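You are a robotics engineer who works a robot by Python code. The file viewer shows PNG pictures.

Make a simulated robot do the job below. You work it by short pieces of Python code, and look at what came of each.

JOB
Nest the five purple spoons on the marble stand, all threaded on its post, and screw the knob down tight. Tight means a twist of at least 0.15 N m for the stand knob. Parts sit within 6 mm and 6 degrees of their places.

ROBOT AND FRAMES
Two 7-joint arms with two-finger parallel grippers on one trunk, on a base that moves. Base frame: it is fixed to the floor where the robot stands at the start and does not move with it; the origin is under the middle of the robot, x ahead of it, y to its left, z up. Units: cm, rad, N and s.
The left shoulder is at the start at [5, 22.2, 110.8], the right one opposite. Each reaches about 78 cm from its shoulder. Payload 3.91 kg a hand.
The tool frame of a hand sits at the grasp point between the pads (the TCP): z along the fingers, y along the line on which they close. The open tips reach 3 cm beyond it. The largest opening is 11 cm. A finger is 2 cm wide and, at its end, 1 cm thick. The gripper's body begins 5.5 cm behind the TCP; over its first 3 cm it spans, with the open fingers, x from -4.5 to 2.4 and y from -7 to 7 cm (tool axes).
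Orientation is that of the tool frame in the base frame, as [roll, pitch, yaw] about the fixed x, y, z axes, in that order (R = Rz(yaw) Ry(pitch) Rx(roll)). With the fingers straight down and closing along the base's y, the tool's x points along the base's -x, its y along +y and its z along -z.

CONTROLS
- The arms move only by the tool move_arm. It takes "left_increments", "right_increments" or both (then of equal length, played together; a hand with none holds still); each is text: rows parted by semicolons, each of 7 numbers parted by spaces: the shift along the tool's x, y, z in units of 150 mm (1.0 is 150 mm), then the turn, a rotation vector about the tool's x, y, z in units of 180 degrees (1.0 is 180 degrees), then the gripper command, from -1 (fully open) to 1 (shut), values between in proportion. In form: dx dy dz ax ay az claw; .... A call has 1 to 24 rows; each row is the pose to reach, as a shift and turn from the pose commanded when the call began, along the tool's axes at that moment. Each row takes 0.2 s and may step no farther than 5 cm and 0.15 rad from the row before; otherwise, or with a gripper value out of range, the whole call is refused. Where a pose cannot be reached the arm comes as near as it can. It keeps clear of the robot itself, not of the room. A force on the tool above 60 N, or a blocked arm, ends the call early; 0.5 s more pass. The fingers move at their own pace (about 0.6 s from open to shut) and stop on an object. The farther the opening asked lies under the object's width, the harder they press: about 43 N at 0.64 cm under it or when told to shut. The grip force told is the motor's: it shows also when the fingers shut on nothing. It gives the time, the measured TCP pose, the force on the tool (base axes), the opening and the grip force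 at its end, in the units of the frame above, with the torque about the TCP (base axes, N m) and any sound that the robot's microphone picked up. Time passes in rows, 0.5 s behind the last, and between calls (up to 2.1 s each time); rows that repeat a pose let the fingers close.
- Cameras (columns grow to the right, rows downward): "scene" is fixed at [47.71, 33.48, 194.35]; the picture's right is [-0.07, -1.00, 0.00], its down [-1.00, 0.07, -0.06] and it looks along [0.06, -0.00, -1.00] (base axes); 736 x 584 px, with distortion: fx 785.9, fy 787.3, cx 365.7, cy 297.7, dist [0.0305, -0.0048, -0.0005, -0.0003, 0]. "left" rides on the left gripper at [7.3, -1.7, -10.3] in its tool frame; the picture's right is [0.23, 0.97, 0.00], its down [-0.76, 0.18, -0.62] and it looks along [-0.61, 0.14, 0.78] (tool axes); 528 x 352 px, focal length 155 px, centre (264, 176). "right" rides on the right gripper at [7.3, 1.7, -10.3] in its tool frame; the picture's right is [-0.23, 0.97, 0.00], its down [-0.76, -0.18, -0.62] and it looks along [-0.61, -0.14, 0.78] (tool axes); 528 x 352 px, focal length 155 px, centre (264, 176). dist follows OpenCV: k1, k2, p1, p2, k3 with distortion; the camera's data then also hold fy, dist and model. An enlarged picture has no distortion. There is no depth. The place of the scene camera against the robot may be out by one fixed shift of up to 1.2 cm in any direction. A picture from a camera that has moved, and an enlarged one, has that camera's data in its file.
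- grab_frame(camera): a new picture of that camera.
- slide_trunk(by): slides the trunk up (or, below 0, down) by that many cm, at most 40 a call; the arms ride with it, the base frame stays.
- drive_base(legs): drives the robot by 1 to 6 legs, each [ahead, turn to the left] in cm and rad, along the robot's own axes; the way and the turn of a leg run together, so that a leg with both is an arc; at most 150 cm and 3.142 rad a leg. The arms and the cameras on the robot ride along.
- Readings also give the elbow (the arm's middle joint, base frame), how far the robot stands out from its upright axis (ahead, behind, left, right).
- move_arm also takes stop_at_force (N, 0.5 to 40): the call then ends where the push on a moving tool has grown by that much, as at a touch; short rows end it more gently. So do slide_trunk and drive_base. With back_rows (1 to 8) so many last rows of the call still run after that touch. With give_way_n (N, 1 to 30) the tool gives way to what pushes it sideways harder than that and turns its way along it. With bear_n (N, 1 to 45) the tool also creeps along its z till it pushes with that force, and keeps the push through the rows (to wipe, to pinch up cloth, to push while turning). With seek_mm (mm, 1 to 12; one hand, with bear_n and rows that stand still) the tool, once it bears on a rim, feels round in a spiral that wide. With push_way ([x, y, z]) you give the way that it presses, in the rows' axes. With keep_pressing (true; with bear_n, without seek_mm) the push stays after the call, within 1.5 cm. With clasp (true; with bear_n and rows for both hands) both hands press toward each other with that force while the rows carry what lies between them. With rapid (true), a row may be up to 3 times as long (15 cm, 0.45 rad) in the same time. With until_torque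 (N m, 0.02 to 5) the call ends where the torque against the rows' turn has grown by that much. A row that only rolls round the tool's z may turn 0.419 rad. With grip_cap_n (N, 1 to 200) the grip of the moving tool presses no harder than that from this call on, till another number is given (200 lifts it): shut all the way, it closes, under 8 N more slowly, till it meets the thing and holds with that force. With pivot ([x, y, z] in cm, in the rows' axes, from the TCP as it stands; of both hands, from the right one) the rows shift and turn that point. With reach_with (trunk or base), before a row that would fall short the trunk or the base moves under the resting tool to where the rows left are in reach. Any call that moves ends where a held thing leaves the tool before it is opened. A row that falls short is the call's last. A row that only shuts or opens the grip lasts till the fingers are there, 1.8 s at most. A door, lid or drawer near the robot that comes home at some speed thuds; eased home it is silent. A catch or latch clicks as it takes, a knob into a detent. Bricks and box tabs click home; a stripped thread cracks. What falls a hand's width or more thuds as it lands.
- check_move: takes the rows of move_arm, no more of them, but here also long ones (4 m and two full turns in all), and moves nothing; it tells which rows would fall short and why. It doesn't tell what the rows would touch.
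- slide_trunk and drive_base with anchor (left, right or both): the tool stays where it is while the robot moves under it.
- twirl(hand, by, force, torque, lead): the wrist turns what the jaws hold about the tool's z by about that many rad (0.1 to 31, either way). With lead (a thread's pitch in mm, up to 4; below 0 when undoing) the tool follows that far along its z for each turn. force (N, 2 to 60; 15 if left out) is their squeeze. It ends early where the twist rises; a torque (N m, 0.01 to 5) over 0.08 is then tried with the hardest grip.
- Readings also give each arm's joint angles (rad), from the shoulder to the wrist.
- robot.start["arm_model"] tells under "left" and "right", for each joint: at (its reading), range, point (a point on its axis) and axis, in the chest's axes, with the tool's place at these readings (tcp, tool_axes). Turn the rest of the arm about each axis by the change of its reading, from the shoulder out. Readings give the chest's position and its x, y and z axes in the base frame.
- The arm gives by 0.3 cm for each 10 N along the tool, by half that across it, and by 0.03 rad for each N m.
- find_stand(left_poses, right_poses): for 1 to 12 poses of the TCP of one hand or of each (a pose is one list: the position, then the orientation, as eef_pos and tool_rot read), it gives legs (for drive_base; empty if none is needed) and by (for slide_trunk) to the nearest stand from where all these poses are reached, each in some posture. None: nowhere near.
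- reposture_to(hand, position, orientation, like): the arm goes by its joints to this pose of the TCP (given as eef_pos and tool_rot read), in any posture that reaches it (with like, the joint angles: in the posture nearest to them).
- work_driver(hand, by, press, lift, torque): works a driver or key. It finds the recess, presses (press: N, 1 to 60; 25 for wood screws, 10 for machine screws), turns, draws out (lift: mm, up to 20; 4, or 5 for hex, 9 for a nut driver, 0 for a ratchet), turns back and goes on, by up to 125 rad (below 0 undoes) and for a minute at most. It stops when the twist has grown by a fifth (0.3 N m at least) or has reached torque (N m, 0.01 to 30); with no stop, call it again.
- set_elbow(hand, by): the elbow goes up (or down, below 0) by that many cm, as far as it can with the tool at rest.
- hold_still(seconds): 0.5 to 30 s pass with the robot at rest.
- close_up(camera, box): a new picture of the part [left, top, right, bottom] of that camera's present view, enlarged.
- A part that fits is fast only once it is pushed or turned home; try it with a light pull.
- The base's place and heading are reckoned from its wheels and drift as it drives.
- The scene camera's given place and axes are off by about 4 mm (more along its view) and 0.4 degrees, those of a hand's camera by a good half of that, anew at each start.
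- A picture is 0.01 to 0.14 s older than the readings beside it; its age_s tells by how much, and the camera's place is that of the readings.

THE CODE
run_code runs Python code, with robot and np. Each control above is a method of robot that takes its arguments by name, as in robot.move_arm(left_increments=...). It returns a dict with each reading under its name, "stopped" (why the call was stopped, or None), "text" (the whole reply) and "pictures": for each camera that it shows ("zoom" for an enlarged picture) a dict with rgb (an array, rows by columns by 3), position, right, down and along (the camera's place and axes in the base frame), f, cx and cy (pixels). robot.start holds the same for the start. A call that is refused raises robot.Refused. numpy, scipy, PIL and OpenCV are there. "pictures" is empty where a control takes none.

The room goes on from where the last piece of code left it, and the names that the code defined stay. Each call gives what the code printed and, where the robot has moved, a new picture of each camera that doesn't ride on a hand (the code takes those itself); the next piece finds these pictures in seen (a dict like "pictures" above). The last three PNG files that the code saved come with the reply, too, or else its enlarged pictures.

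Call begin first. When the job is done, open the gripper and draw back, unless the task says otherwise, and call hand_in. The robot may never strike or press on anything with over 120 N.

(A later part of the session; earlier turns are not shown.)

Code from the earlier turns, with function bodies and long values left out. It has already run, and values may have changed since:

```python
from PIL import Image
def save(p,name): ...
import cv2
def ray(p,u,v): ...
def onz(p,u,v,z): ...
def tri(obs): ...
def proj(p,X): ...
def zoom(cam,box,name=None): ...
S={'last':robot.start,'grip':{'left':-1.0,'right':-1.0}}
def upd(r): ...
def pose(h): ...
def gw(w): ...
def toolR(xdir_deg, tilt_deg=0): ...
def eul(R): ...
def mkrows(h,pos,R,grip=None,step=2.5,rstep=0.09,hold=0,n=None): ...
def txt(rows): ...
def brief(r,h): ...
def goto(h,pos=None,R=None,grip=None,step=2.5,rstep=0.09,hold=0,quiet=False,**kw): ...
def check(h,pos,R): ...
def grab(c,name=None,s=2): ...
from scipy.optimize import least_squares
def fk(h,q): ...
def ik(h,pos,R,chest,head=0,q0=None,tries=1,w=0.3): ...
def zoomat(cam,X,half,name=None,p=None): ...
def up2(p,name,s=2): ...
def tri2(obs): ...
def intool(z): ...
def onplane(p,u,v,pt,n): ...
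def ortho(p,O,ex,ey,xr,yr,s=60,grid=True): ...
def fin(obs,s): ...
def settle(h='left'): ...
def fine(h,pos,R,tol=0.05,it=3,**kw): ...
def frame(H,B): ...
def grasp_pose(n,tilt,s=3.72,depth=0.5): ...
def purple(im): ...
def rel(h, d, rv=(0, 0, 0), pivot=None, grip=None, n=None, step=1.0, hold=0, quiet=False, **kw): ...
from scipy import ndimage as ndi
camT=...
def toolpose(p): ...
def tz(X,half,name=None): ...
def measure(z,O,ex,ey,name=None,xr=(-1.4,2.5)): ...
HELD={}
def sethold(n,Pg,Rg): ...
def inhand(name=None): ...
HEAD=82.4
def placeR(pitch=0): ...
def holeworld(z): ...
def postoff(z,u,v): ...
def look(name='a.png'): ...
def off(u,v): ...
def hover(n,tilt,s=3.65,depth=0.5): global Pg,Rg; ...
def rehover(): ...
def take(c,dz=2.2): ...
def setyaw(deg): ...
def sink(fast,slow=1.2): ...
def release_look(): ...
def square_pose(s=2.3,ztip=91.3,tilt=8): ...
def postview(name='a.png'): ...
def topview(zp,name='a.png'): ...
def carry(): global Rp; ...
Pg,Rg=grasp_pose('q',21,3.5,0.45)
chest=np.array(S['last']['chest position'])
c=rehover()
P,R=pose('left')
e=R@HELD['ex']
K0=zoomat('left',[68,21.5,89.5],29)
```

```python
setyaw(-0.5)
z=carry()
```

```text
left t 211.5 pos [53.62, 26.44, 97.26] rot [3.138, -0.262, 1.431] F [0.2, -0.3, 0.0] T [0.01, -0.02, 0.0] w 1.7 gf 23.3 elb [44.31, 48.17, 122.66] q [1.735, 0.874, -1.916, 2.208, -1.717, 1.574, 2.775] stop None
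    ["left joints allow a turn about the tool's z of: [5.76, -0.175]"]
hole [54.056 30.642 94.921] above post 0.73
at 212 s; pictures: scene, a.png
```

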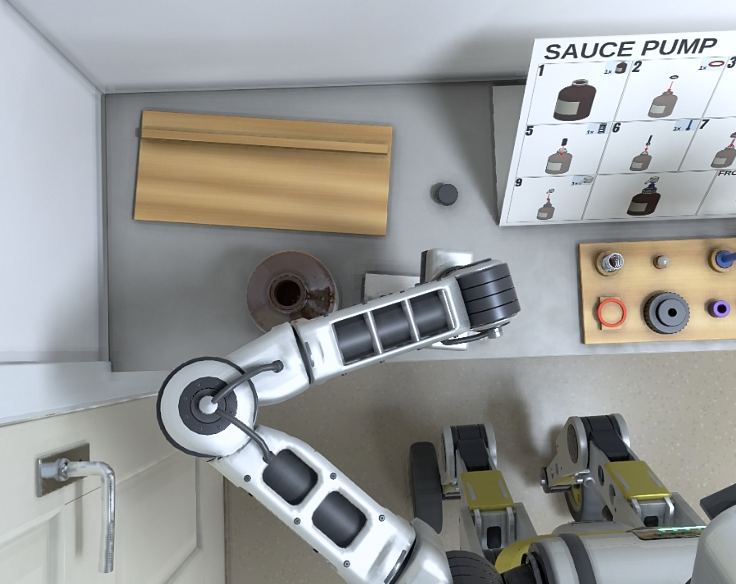

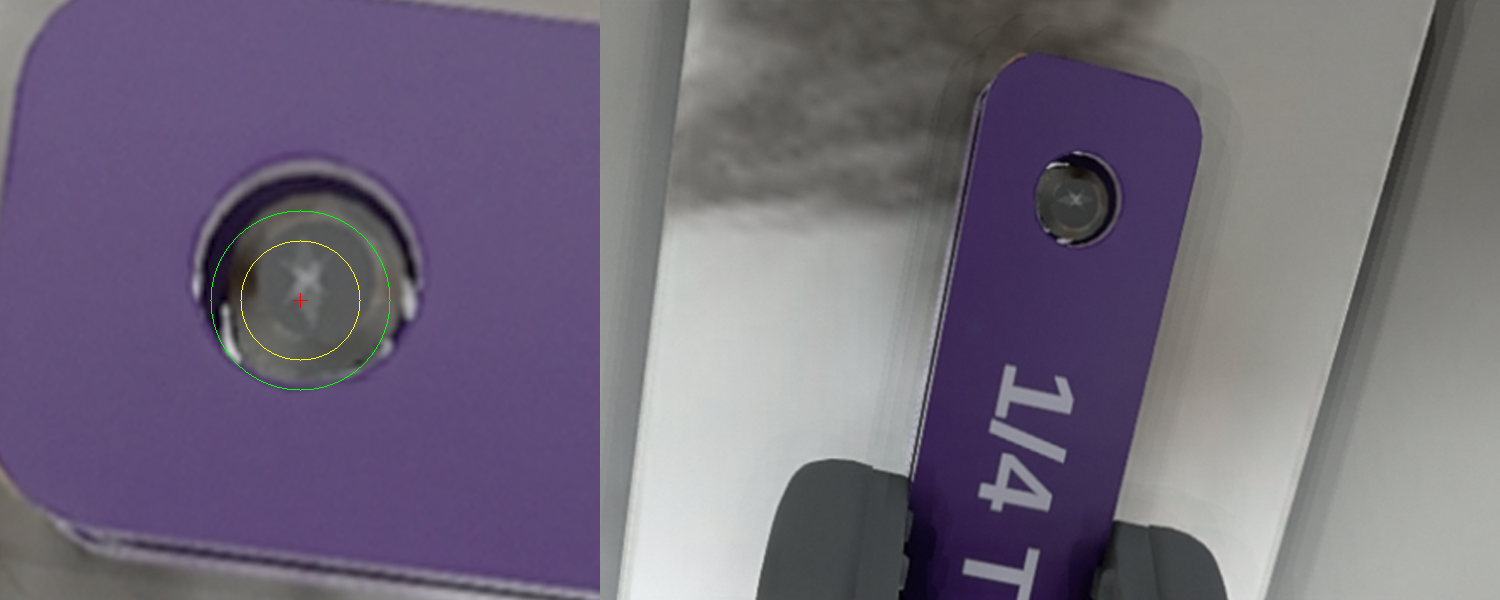

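```python
r=rel('left',off(314,282),quiet=True)
sink(1.0,1.4)
z=look('b.png')
```

```text
left t 213.3 pos [53.8, 26.45, 96.31] rot [3.138, -0.262, 1.431] F [-0.3, 0.3, 0.0] T [0.02, 0.02, 0.01] w 1.7 gf 23.2 elb [44.57, 48.16, 121.92] q [1.71, 0.864, -1.927, 2.196, -1.742, 1.559, 2.78] stop None
    ["left joints allow a turn about the tool's z of: [5.76, -0.175]"]
left t 215.4 pos [53.87, 26.4, 95.88] rot [3.138, -0.262, 1.431] F [0.3, 0.2, 1.1] T [0.02, 0.01, 0.0] w 1.7 gf 24.0 elb [44.89, 48.27, 121.94] q [1.698, 0.864, -1.932, 2.194, -1.756, 1.552, 2.78] stop stopped in row 8 (left hand): the force on the tool changed by as much as was asked; the commanded pose now lies on the row's line, as far along as the tool got
    ["left joints allow a turn about the tool's z of: [5.76, -0.175]", "stopped in row 8 (left hand): the force on the tool changed by as much as was asked; the commanded pose now lies on the row's line, as far along as the tool got"]
hole [54.247 30.719 93.483] [54.274 30.678 93.586]
hole [54.247 30.719 93.483] above post -0.71
at 215 s; pictures: scene, a.png, b.png
```

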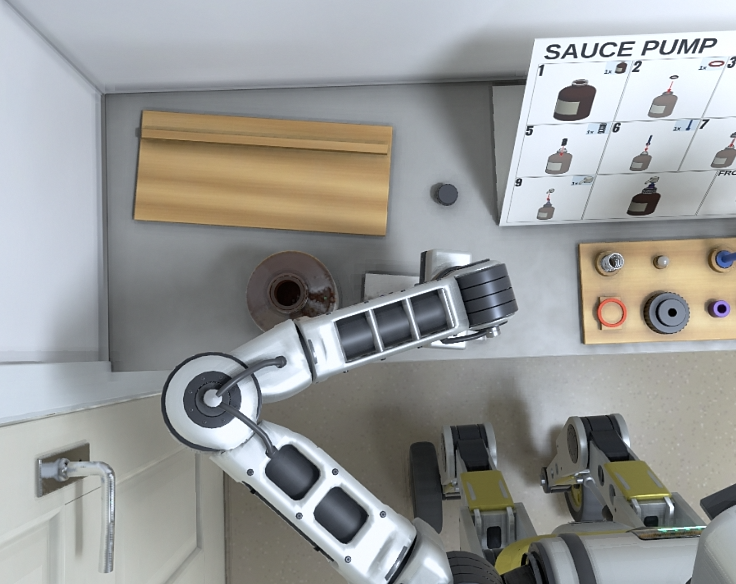

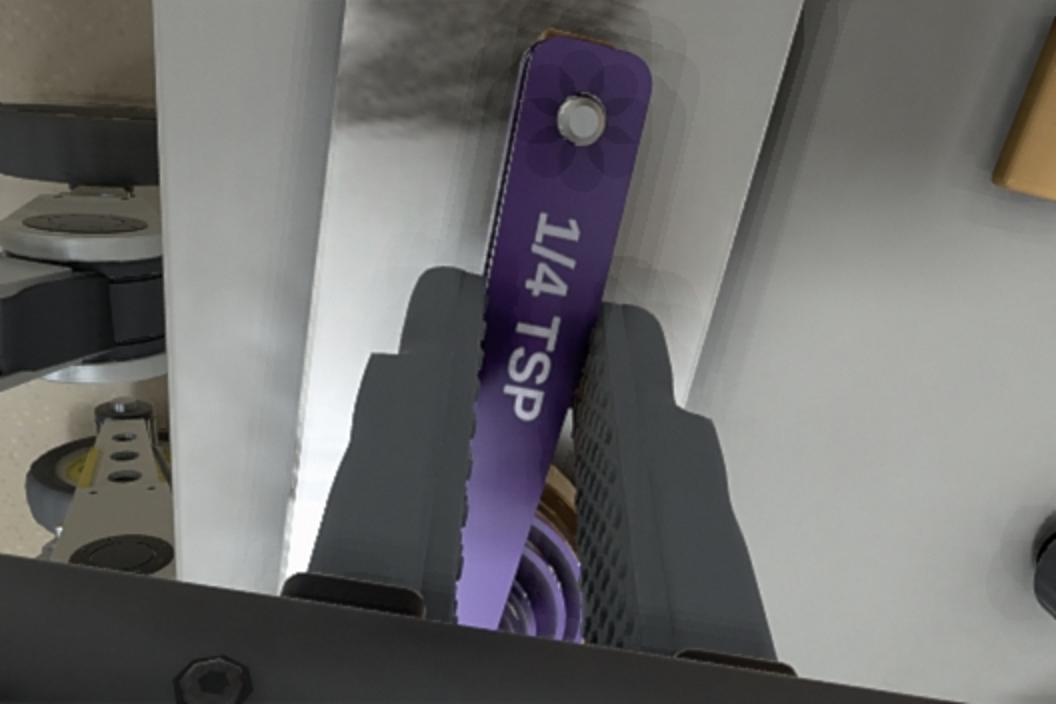

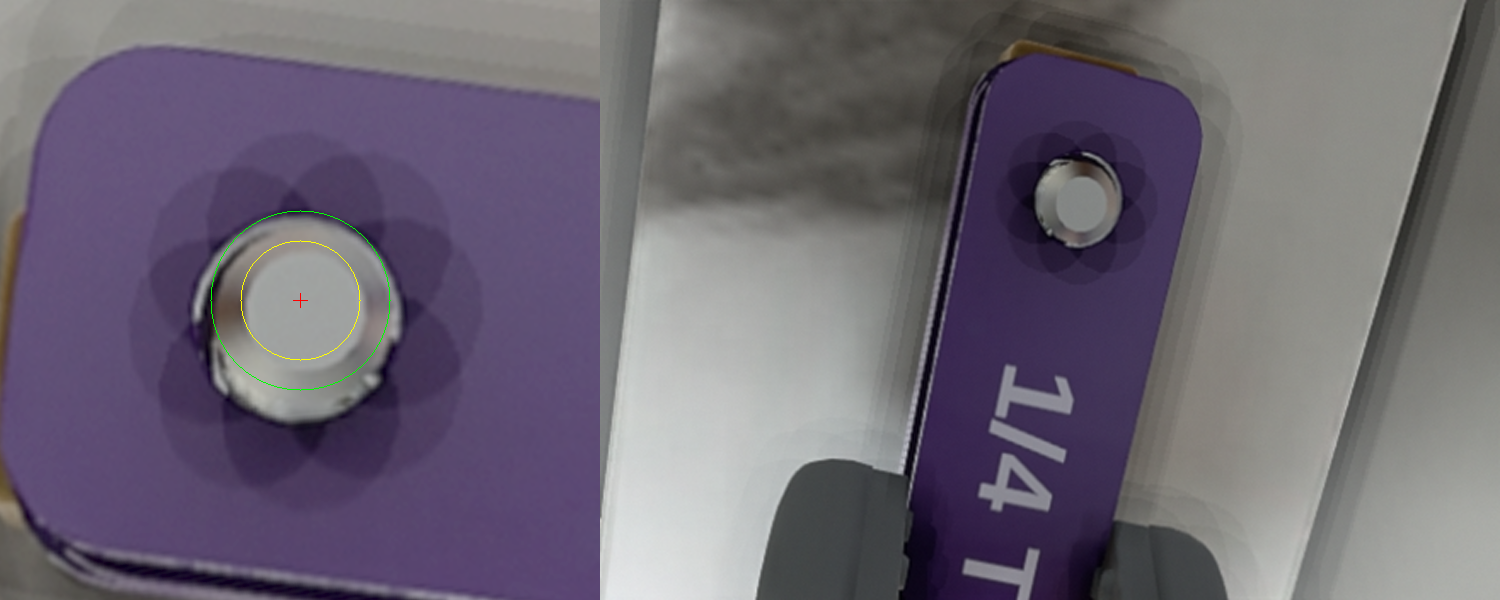

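```python
r=rel('left',[-0.05,0.01,0.1],quiet=True,hold=1)
r=rel('left',[0,0,-1.0],step=0.07,stop_at_force=2.5)
z=look('b.png');z=tz(HELD['H']+3.5*HELD['ex'],60,'a.png')
```

```text
left t 218.2 pos [53.71, 26.38, 95.55] rot [3.138, -0.262, 1.431] F [0.2, -0.1, -0.2] T [0.03, 0.01, 0.0] w 1.7 gf 23.4 elb [44.57, 48.07, 121.77] q [1.689, 0.862, -1.936, 2.192, -1.766, 1.548, 2.784] stop stopped in row 10 (left hand): the force on the tool changed by as much as was asked; the commanded pose now lies on the row's line, as far along as the tool got
    ["left joints allow a turn about the tool's z of: [5.76, -0.175]", "stopped in row 10 (left hand): the force on the tool changed by as much as was asked; the commanded pose now lies on the row's line, as far along as the tool got"]
hole [53.998 30.715 93.021] above post -1.17
at 218 s; pictures: scene, b.png, a.png
```

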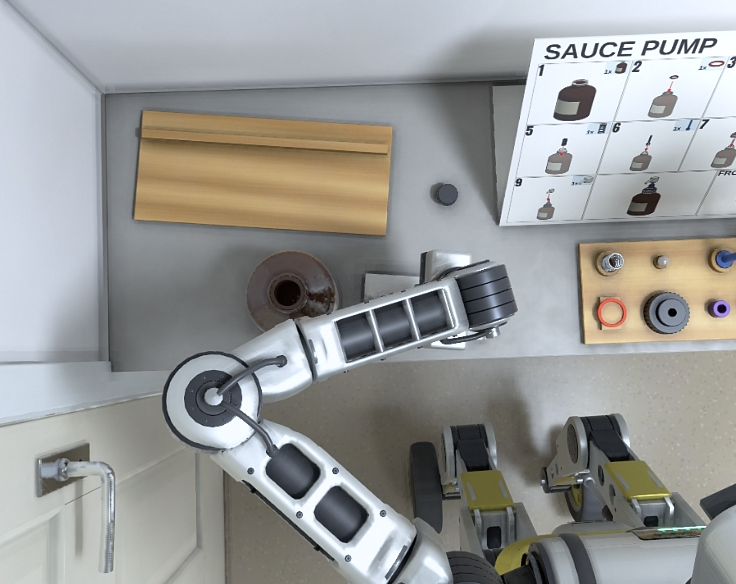

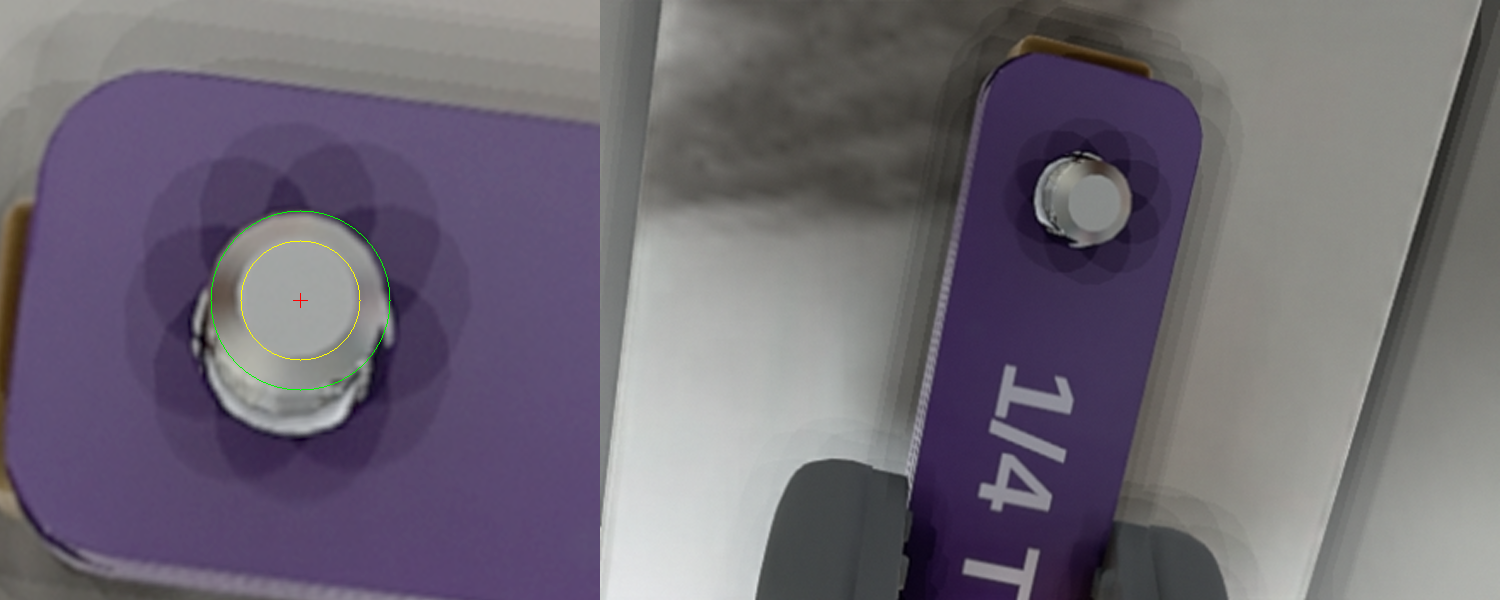

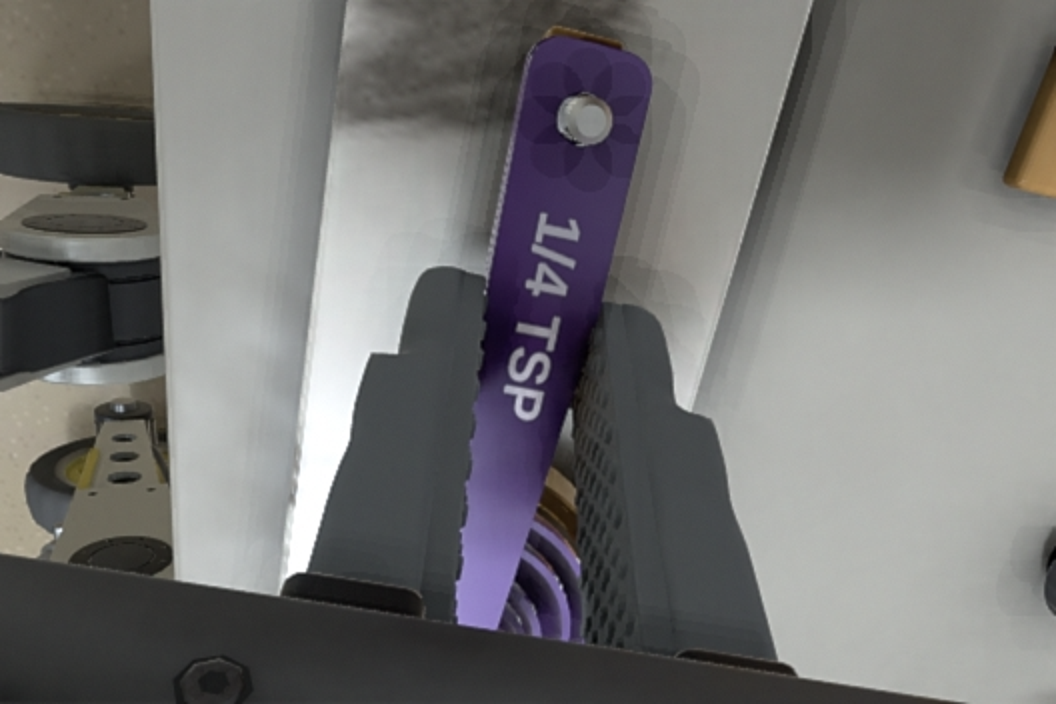

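```python
rel('left',[0,0,0],grip=gw(2.6),quiet=True)
rel('left',[0,0,5],step=1)
z=topview(92.8)
goto('left',[60,27,100],toolR(40,5),quiet=True)
goto('left',[63,27,96.5],toolR(-7.6,5),quiet=True,grip=gw(11))
pp=grab('left');Z2=zoomat('left',[53.3,26,92],45,p=pp);up2(Z2,'b.png');up2(pp,'c.png')
```

```text
left t 220.4 pos [53.67, 26.49, 100.43] rot [3.138, -0.262, 1.431] F [-0.4, -0.2, 1.2] T [0.02, 0.03, 0.0] w 2.62 gf 0.1 elb [43.7, 48.56, 123.77] q [1.785, 0.89, -1.848, 2.218, -1.632, 1.642, 2.751] stop None
    ["left joints allow a turn about the tool's z of: [5.76, -0.175]"]
at 226 s; pictures: scene, a.png, b.png, c.png
```

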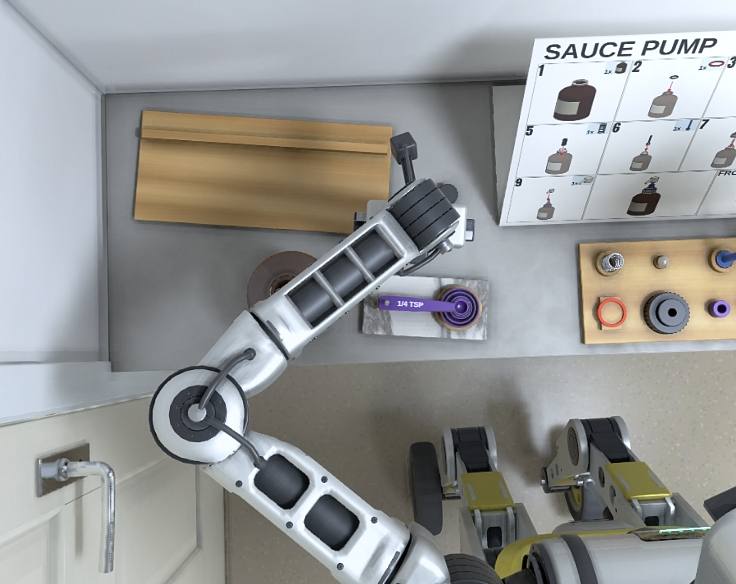

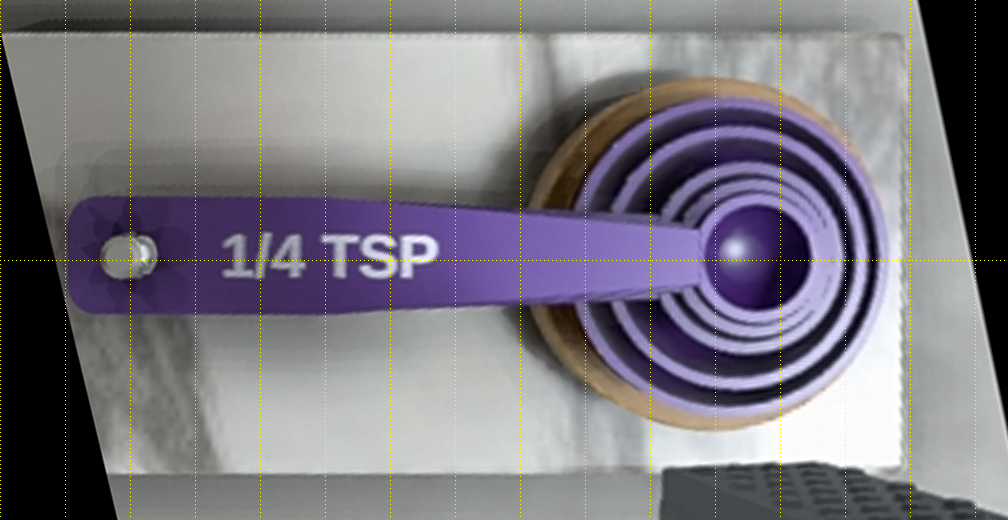

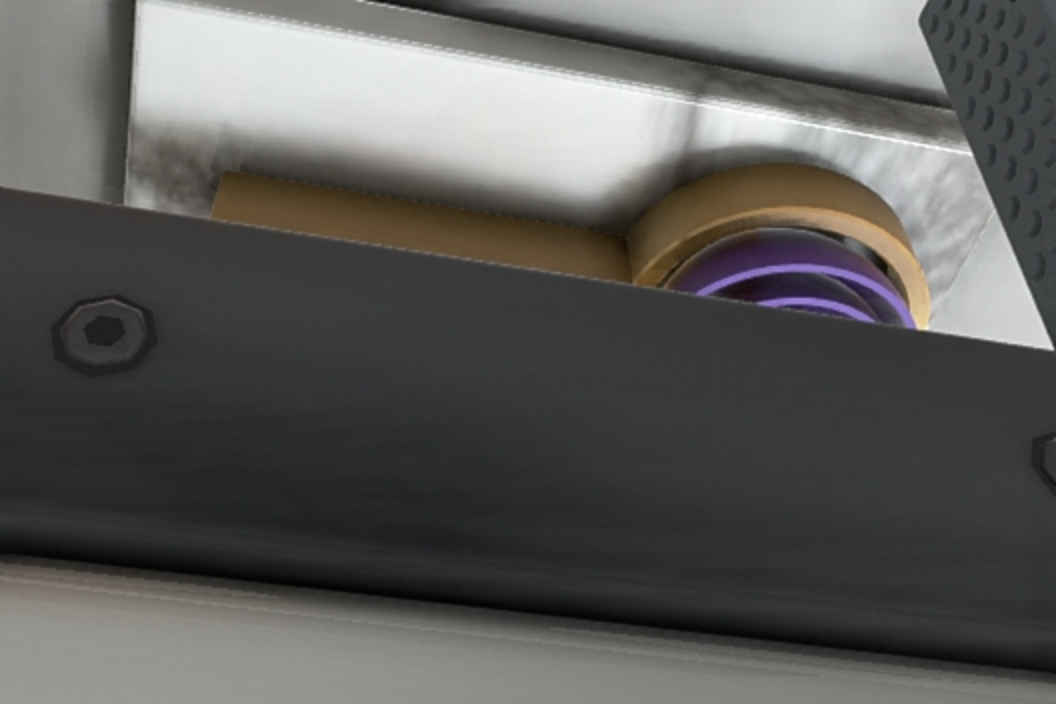

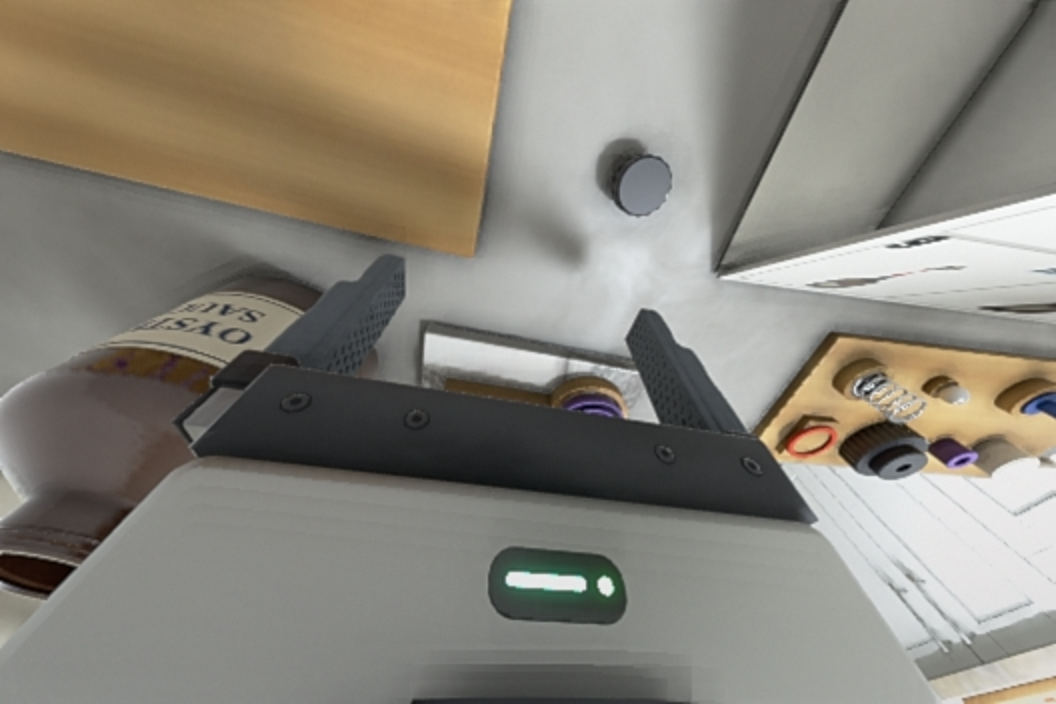

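```python
K1=zoomat('left',[68,21.6,90],29,p=pp)
goto('left',[63,27,98],toolR(-7.6,-18),quiet=True)
pp=grab('left');Z2=zoomat('left',[53.3,26,92],40,p=pp);up2(Z2,'a.png')
goto('left',[65,25,101],toolR(20,0),quiet=True,grip=gw(6))
goto('left',[68,21.7,99],toolR(82.4,0),rstep=0.12)
K2=zoomat('left',[68,21.6,90],29);up2(K2,'c.png');up2(K1,'b.png')
```

```text
left t 231.8 pos [68.16, 21.65, 99.14] rot [-3.14, 0.0, 1.437] F [-0.1, 0.4, -0.4] T [0.01, 0.03, 0.01] w 5.98 gf 0.0 elb [48.89, 42.55, 122.95] q [1.705, 0.63, -1.827, 1.545, -1.454, 1.4, 2.339] stop None
    ["left joints allow a turn about the tool's z of: [5.236, -0.698]"]
at 232 s; pictures: scene, a.png, c.png, b.png
```

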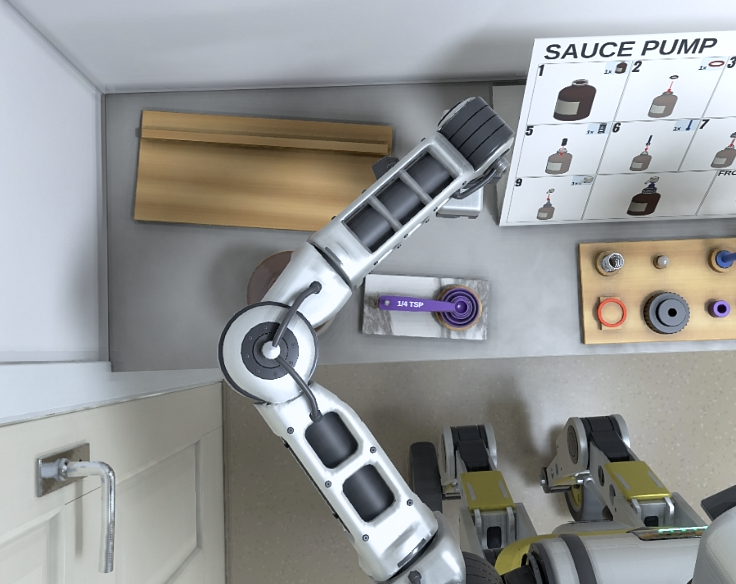

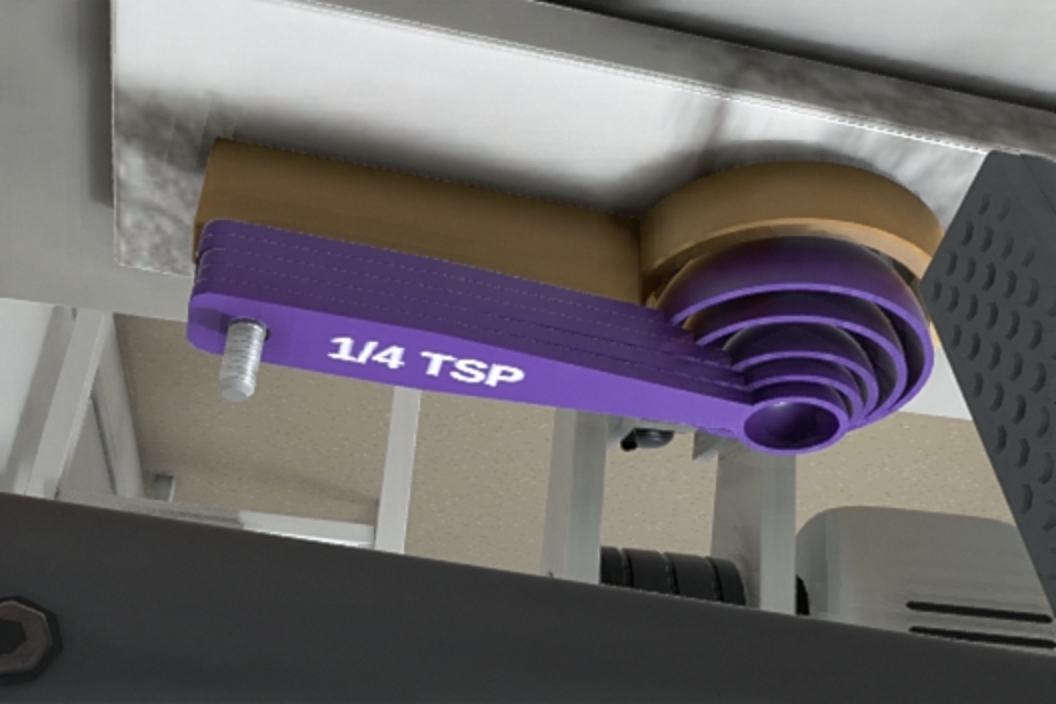

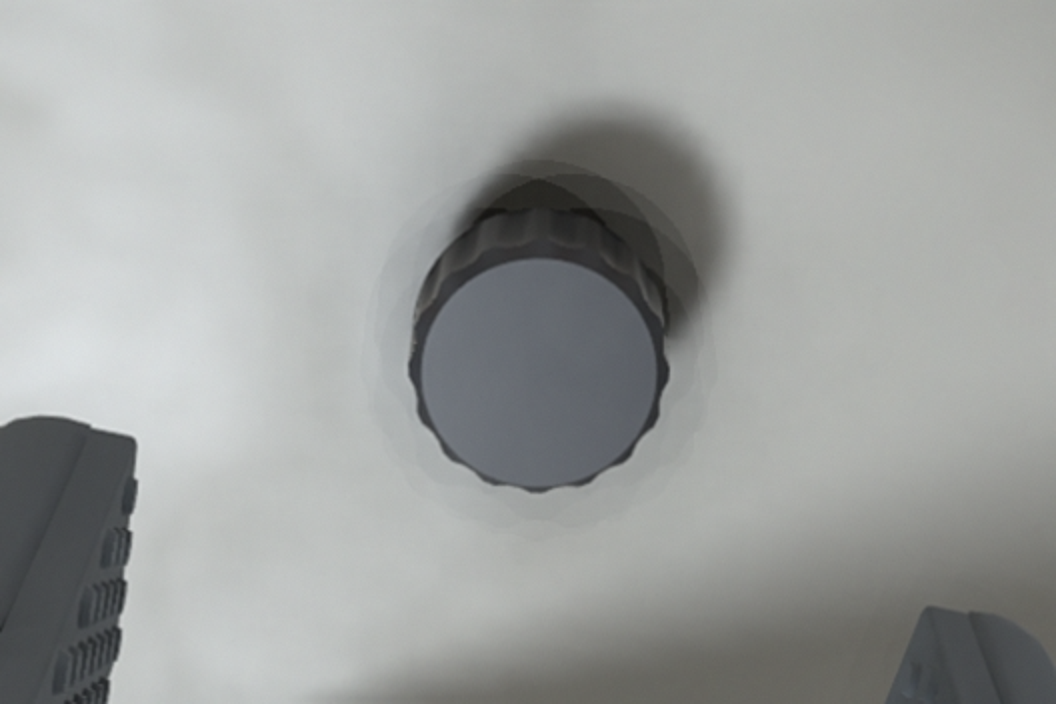

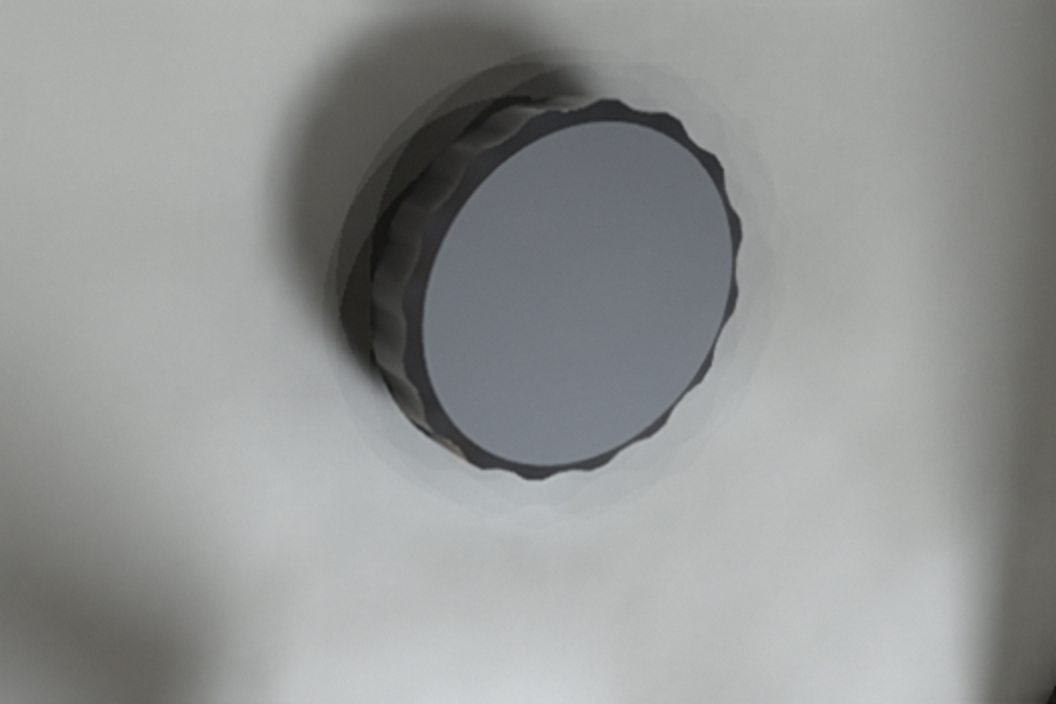

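```python
KT,e=tri2([(K0,796,333),(K1,577,295),(K2,539,373)]);print('knob top',KT,e)
def circ(c,r,n=90): a=np.linspace(0,2*np.pi,n);return np.array(c)+r*np.c_[np.cos(a),np.sin(a),0*a]
im=cv2.resize(np.clip((K0['rgb']/255.)**0.5*255,0,255).astype('u1'),None,fx=2,fy=2,interpolation=cv2.INTER_CUBIC)
for dz,rr,col in [(0,1.22,(255,0,0)),(-0.15,1.4,(0,255,0)),(-1.7,1.4,(0,255,255)),(-2.6,0.8,(255,255,0))]:
    pts=np.array([proj(K0,X)*2 for X in circ(KT+[0,0,dz],rr)]);cv2.polylines(im,[pts.astype('i4')],False,col,1)
Image.fromarray(im).save('a.png')
Image.fromarray(ortho(K2,KT,np.array([0,-1.,0]),np.array([-1.,0,0]),(-2,2),(-2,2),s=150)).save('b.png')
print('stack top',tri2([(Z2,248,328),(z,*(proj(z,[54.1,30.72,92.8])*2))]))
for u,v in [(248,328),(236,391)]:
    o,d=ray(Z2,u/2,v/2);t=((np.array([54.1,30.72])-o[:2])@d[:2])/(d[:2]@d[:2]);print(o+t*d)
```

```text
knob top [68.37  21.321 89.998] [0.12, 0.09, 0.19]
stack top (array([54.105, 30.791, 92.721]), [0.06, 0.06])
[54.123 30.85  92.738]
[54.12  30.835 93.988]
at 232 s; pictures: a.png, b.png
```

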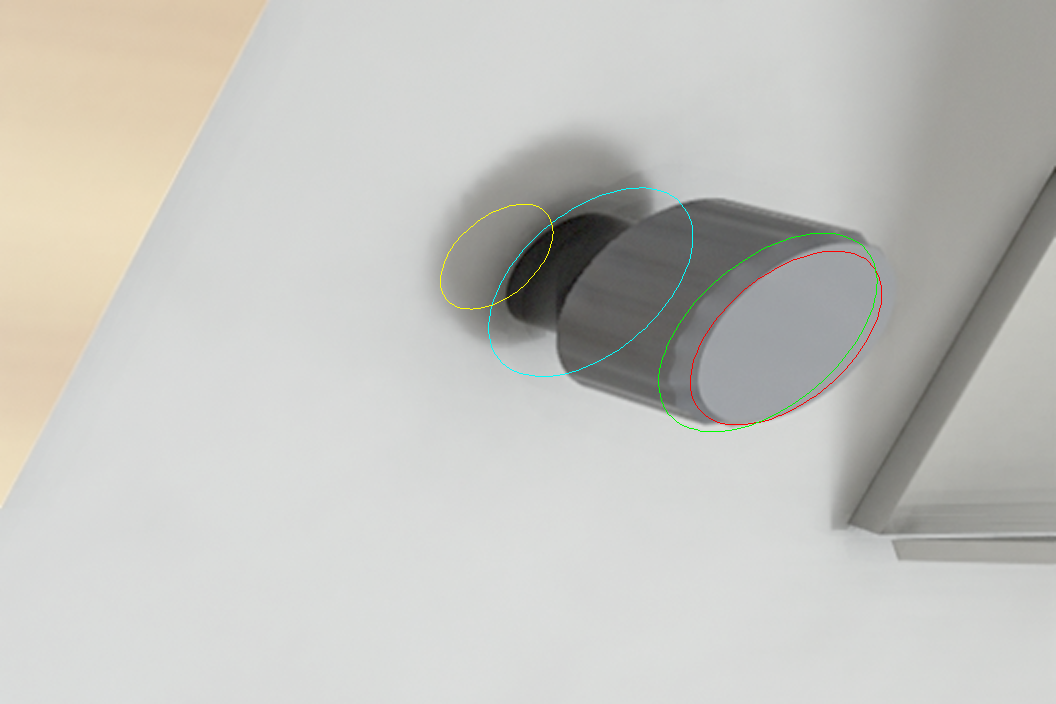

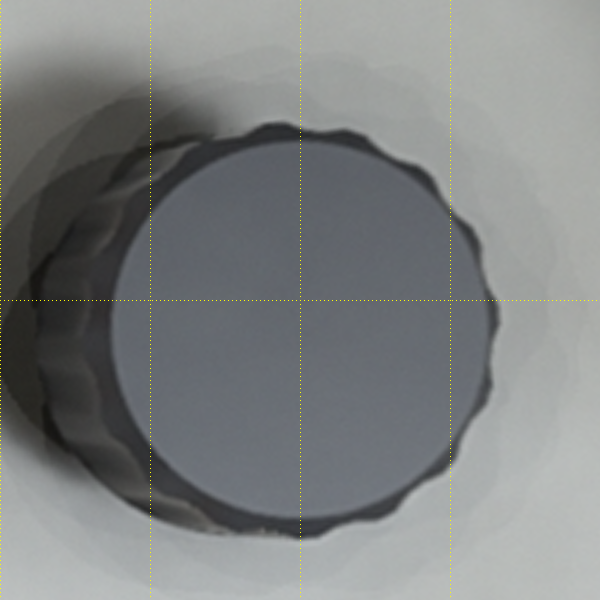

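```python
def fitdisc(z,C,r0=1.255,ex=np.array([1.,0,0]),ey=np.array([0,1.,0]),angs=None):
    g=cv2.GaussianBlur(z['rgb'].astype('f4').mean(2),(0,0),0.8);C=np.array(C,float)
    if angs is None: angs=np.linspace(0,2*np.pi,72,endpoint=False)
    for it,wd in enumerate([0.35,0.15,0.08]):
        pts=[]
        for a in angs:
            rs=np.arange(r0-wd,r0+wd,0.005);dv=np.cos(a)*ex+np.sin(a)*ey
            X=C+rs[:,None]*dv;d=X-z['position'];dd=d@z['along']
            u=z['cx']+z['f']*(d@z['right'])/dd;v=z['cy']+z['f']*(d@z['down'])/dd
            pr=ndi.map_coordinates(g,[v,u],order=1);gr=np.gradient(ndi.gaussian_filter1d(pr,2))
            k=np.argmin(gr)
            if gr[k]<-0.5: pts.append(rs[k]*np.array([np.cos(a),np.sin(a)]))
        pts=np.array(pts)
        s=least_squares(lambda q:np.hypot(*(pts-q[:2]).T)-q[2],[0,0,r0],loss='cauchy',f_scale=0.015)
        C=C+s.x[0]*ex+s.x[1]*ey;r0=s.x[2]
    return C,r0,len(pts),np.median(np.abs(s.fun))
KT=np.array([68.2,21.35,90.05]);Rk=toolR(HEAD,0);obs=[];KV=[]
for dx,dy,dz in [(0,0,-2),(-5,0,-1),(-5,-3,-1),(0,4,-1),(2.5,3,-1),(0,0,-3.5)]:
    goto('left',np.array([68.2,21.5,99.])+[dx,dy,dz],Rk,grip=gw(8),quiet=True,hold=1)
    zz=zoomat('left',KT,29);C,rr,n,e=fitdisc(zz,KT);print(C,rr,n,e);KV.append((zz,C,rr))
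    obs.append((zz,*proj(zz,C)))
KT,e=tri(obs);print(KT,e)
print([round(rr*(zz['position'][2]-KT[2])/(zz['position'][2]-C[2]),4) for zz,C,rr in KV])
up2(zz,'a.png')
```

```text
[68.196 21.416 90.05 ] 1.2453669344370828 69 0.0003181608495272936
[68.186 21.371 90.05 ] 1.244465351903954 55 7.652573214200764e-05
[68.122 21.418 90.05 ] 1.245447790214474 50 0.0003254406483833572
[68.18  21.427 90.05 ] 1.2464287097974414 57 0.005262467756031786
[68.115 21.323 90.05 ] 1.2515469549258436 64 0.004277644792304636
[68.215 21.26  90.05 ] 1.250875399273863 68 0.00010996833304877107
[68.166 21.386 90.083] [0.05, 0.01, 0.06, 0.05, 0.06, 0.11]
[np.float64(1.2429), np.float64(1.2422), np.float64(1.2432), np.float64(1.2441), np.float64(1.2493), np.float64(1.2483)]
at 237 s; pictures: scene, a.png
```

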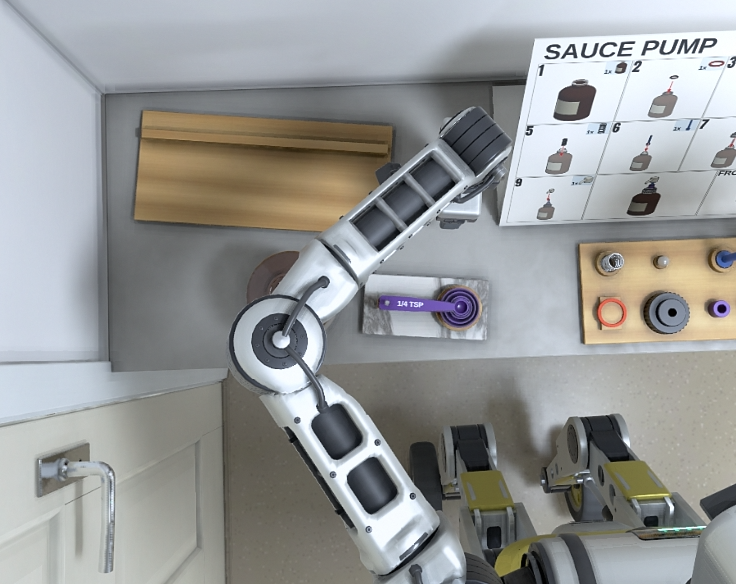

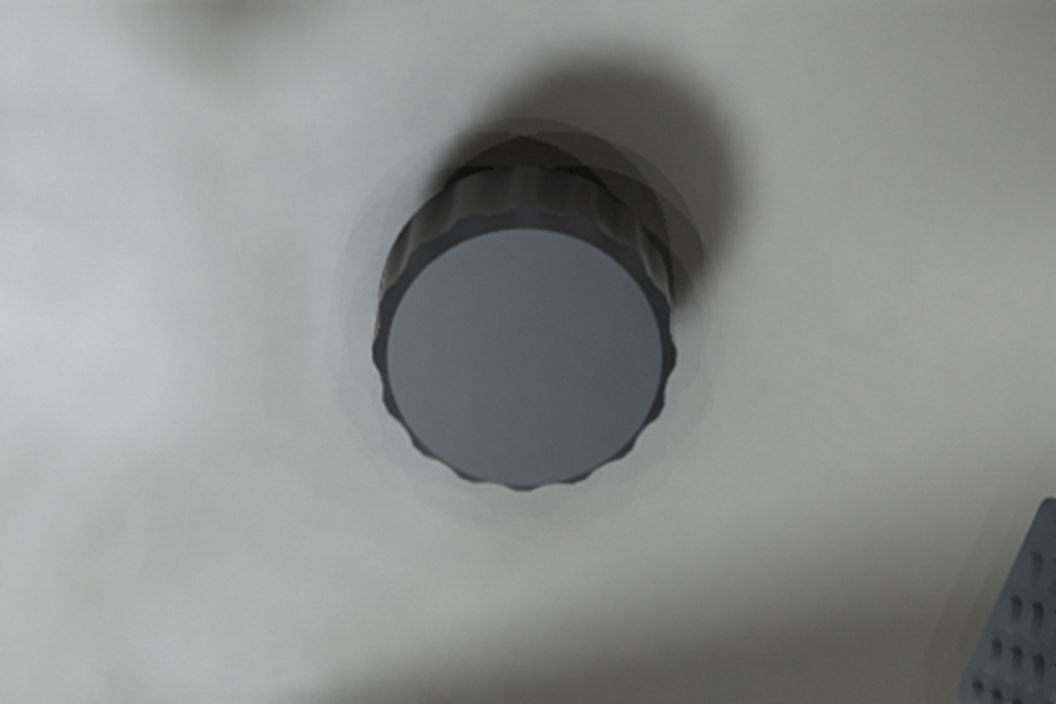

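```python
RK=1.248
def knobtool(Xe,name=None,angs=None):
    z=tz(Xe,29,name);d=intool(z);d['rgb']=z['rgb']
    C,rr,n,e=fitdisc(d,Xe,angs=angs);X=camT['position']+(C-camT['position'])*RK/rr
    print('knob in tool',X,'r %.3f n %d e %.3f'%(rr,n,e));return X
KD=np.array([0.11,-0.19,1.57])
Pk=KT-Rk@KD;print(Pk)
goto('left',Pk+[0,0,2.0],Rk,grip=gw(4.5),step=1,hold=2,quiet=True)
X=knobtool(KD+[0,0,2.0]);P,R=pose('left');d=R@(X-KD);print(d)
rel('left',[d[0],d[1],0],quiet=True)
rel('left',[0,0,d[2]],step=0.4,stop_at_force=4)
X=knobtool(KD,'a.png')
```

```text
[68.34  21.251 91.653]
knob in tool [ 0.093 -0.078  3.369] r 1.266 n 62 e 0.004
[ 0.1   -0.039 -1.799]
left t 240.1 pos [68.33, 21.38, 91.81] rot [-3.137, 0.005, 1.44] F [-0.7, -0.4, -0.4] T [0.02, 0.02, -0.01] w 4.5 gf 0.0 elb [49.69, 41.42, 119.6] q [1.567, 0.592, -1.869, 1.478, -1.539, 1.271, 2.332] stop None
    ["left joints allow a turn about the tool's z of: [5.236, -0.698]"]
knob in tool [-0.019 -0.242  1.645] r 1.240 n 54 e 0.001
at 240 s; pictures: scene, a.png
```

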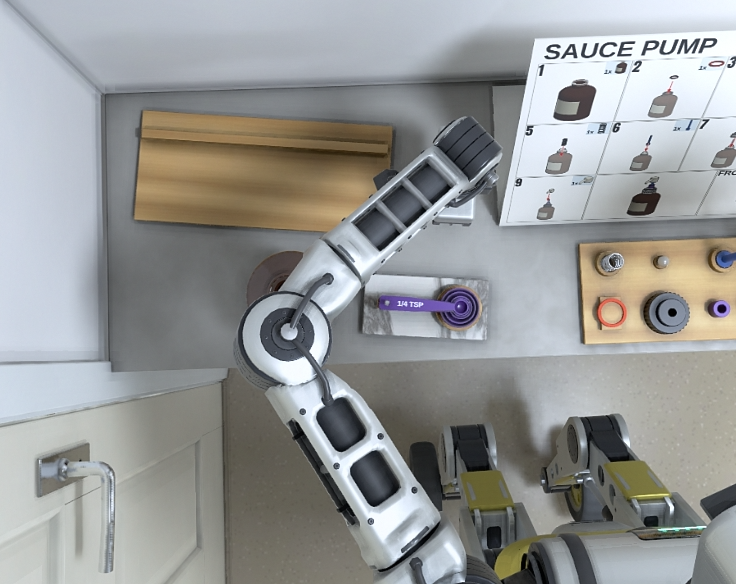

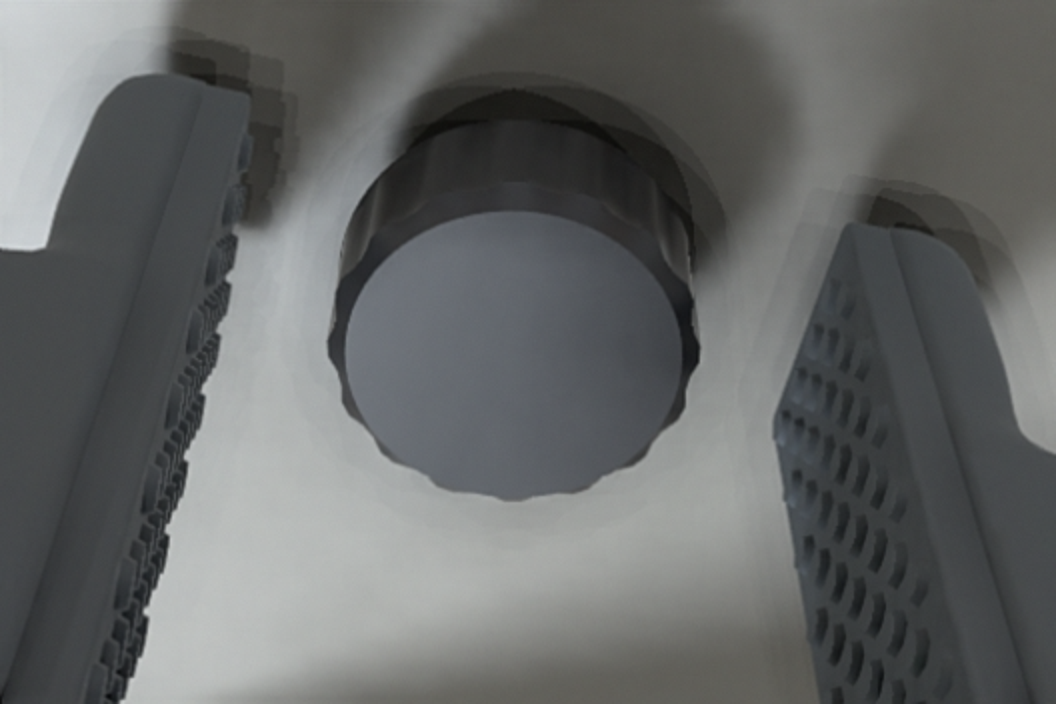

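```python
P,R=pose('left');rel('left',R@((X-KD)*0.85),quiet=True,hold=1)
X=knobtool(KD)
rel('left',[0,0,0],grip=1.0,grip_cap_n=25)
X=knobtool(KD)
rel('left',[0,0,6],step=1,hold=1)
KH=knobtool(KD,'a.png')
```

```text
knob in tool [ 0.073 -0.221  1.652] r 1.239 n 54 e 0.001
left t 241.9 pos [68.44, 21.24, 91.59] rot [-3.137, 0.005, 1.44] F [0.6, -0.7, 0.1] T [-0.05, -0.02, 0.0] w 2.72 gf 25.8 elb [49.77, 41.43, 119.46] q [1.566, 0.59, -1.869, 1.478, -1.541, 1.269, 2.335] stop None
    ["left joints allow a turn about the tool's z of: [5.236, -0.698]"]
knob in tool [ 0.072 -0.162  1.571] r 1.248 n 49 e 0.005
left t 243.5 pos [68.18, 21.32, 97.66] rot [-3.139, 0.005, 1.44] F [0.9, 0.6, -1.2] T [0.01, -0.01, 0.0] w 2.72 gf 25.1 elb [49.18, 42.28, 121.8] q [1.669, 0.618, -1.817, 1.529, -1.477, 1.384, 2.342] stop None
    ["left joints allow a turn about the tool's z of: [5.236, -0.698]"]
knob in tool [ 0.105 -0.173  1.505] r 1.255 n 55 e 0.004
at 244 s; pictures: scene, a.png
```

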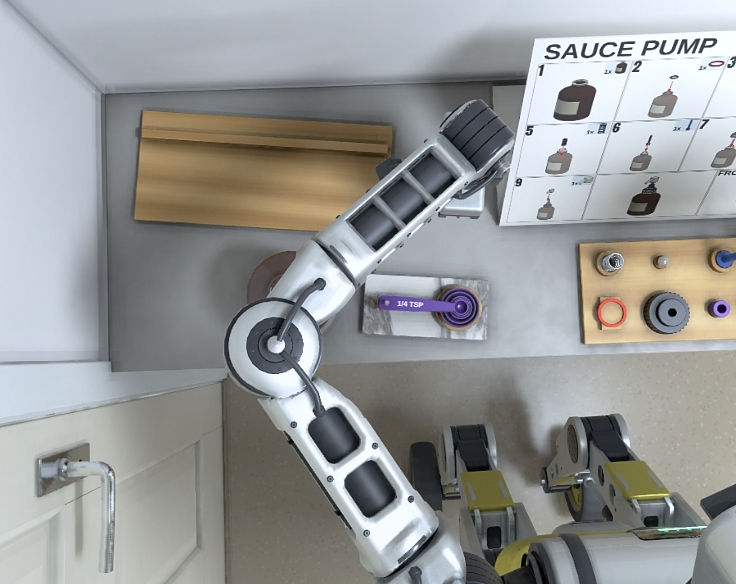

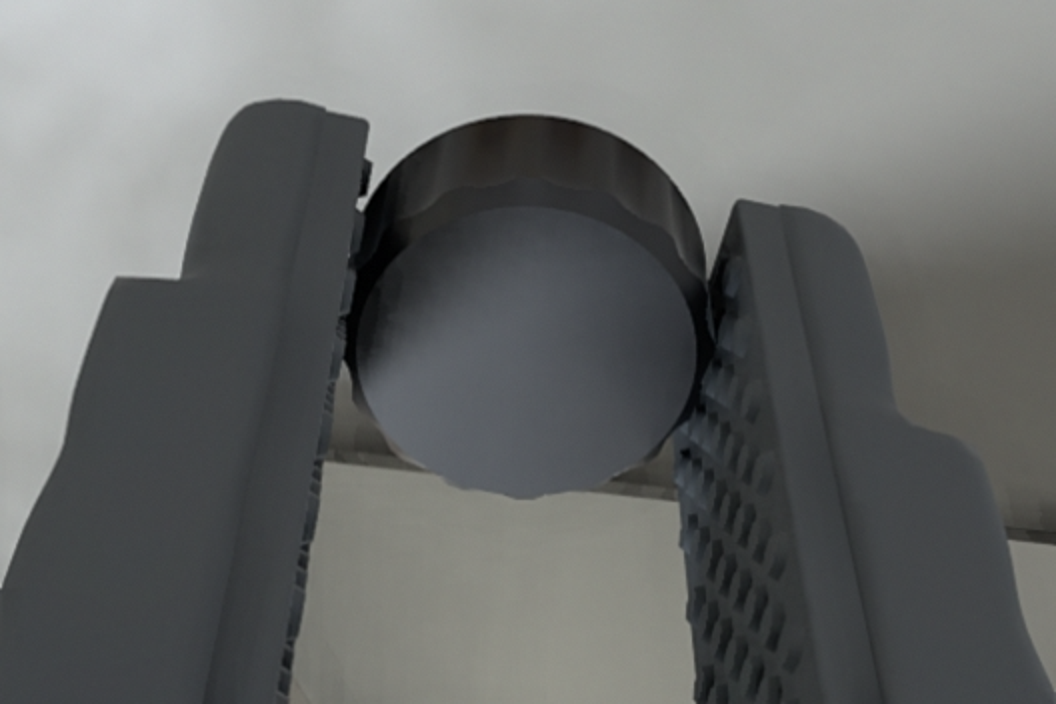

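```python
KH=np.array([0.08,-0.17,1.58]);KB=KH+[0,0,2.0]
post=np.array([54.11,30.73,94.15])
goto('left',[66,23,103],Rk,quiet=True)
goto('left',post+[0,0,5]-Rk@KB,Rk,step=2,quiet=True)
goto('left',post+[0,0,3.8]-Rk@KB,Rk,step=0.6,hold=1)
def kview(name='a.png'):
    P,R=pose('left');z=tz(R.T@(post-P)+[0.5,0,0],29);P2,R2=toolpose(z);B=P2+R2@KB
    print('collar by cam',B,'by reading',P+R@KB,'tilt',R[:,2],R2[:,2])
    O=np.array([B[0],B[1],post[2]]);s=300
    im=ortho(z,O,np.array([0,-1.,0]),np.array([-1.,0,0]),(-1,1),(-1,1),s=s,grid=False)
    im=np.clip((im/255.)**0.7*255,0,255).astype('u1').copy()
    cv2.circle(im,(s,s),int(0.2*s),(255,255,0),1);cv2.circle(im,(s,s),int(0.3*s),(0,255,0),1);cv2.drawMarker(im,(s,s),(255,0,0),0,14)
    Image.fromarray(np.hstack([im[:600,:600],cv2.resize(z['rgb'],(900,600),interpolation=cv2.INTER_CUBIC)])).save(name);return z
z=kview()
```

```text
left t 247.4 pos [54.26, 30.58, 101.75] rot [3.138, -0.005, 1.44] F [0.4, -0.4, 0.4] T [0.03, -0.03, -0.01] w 2.72 gf 25.6 elb [36.71, 53.63, 122.9] q [1.789, 1.182, -1.819, 2.18, -1.534, 1.489, 2.436] stop None
    ["left joints allow a turn about the tool's z of: [5.411, -0.524]"]
collar by cam [54.052 30.801 97.98 ] by reading [54.117 30.698 98.17 ] tilt [ 0.004  0.004 -1.   ] [ 0.003  0.006 -1.   ]
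at 247 s; pictures: scene, a.png
```

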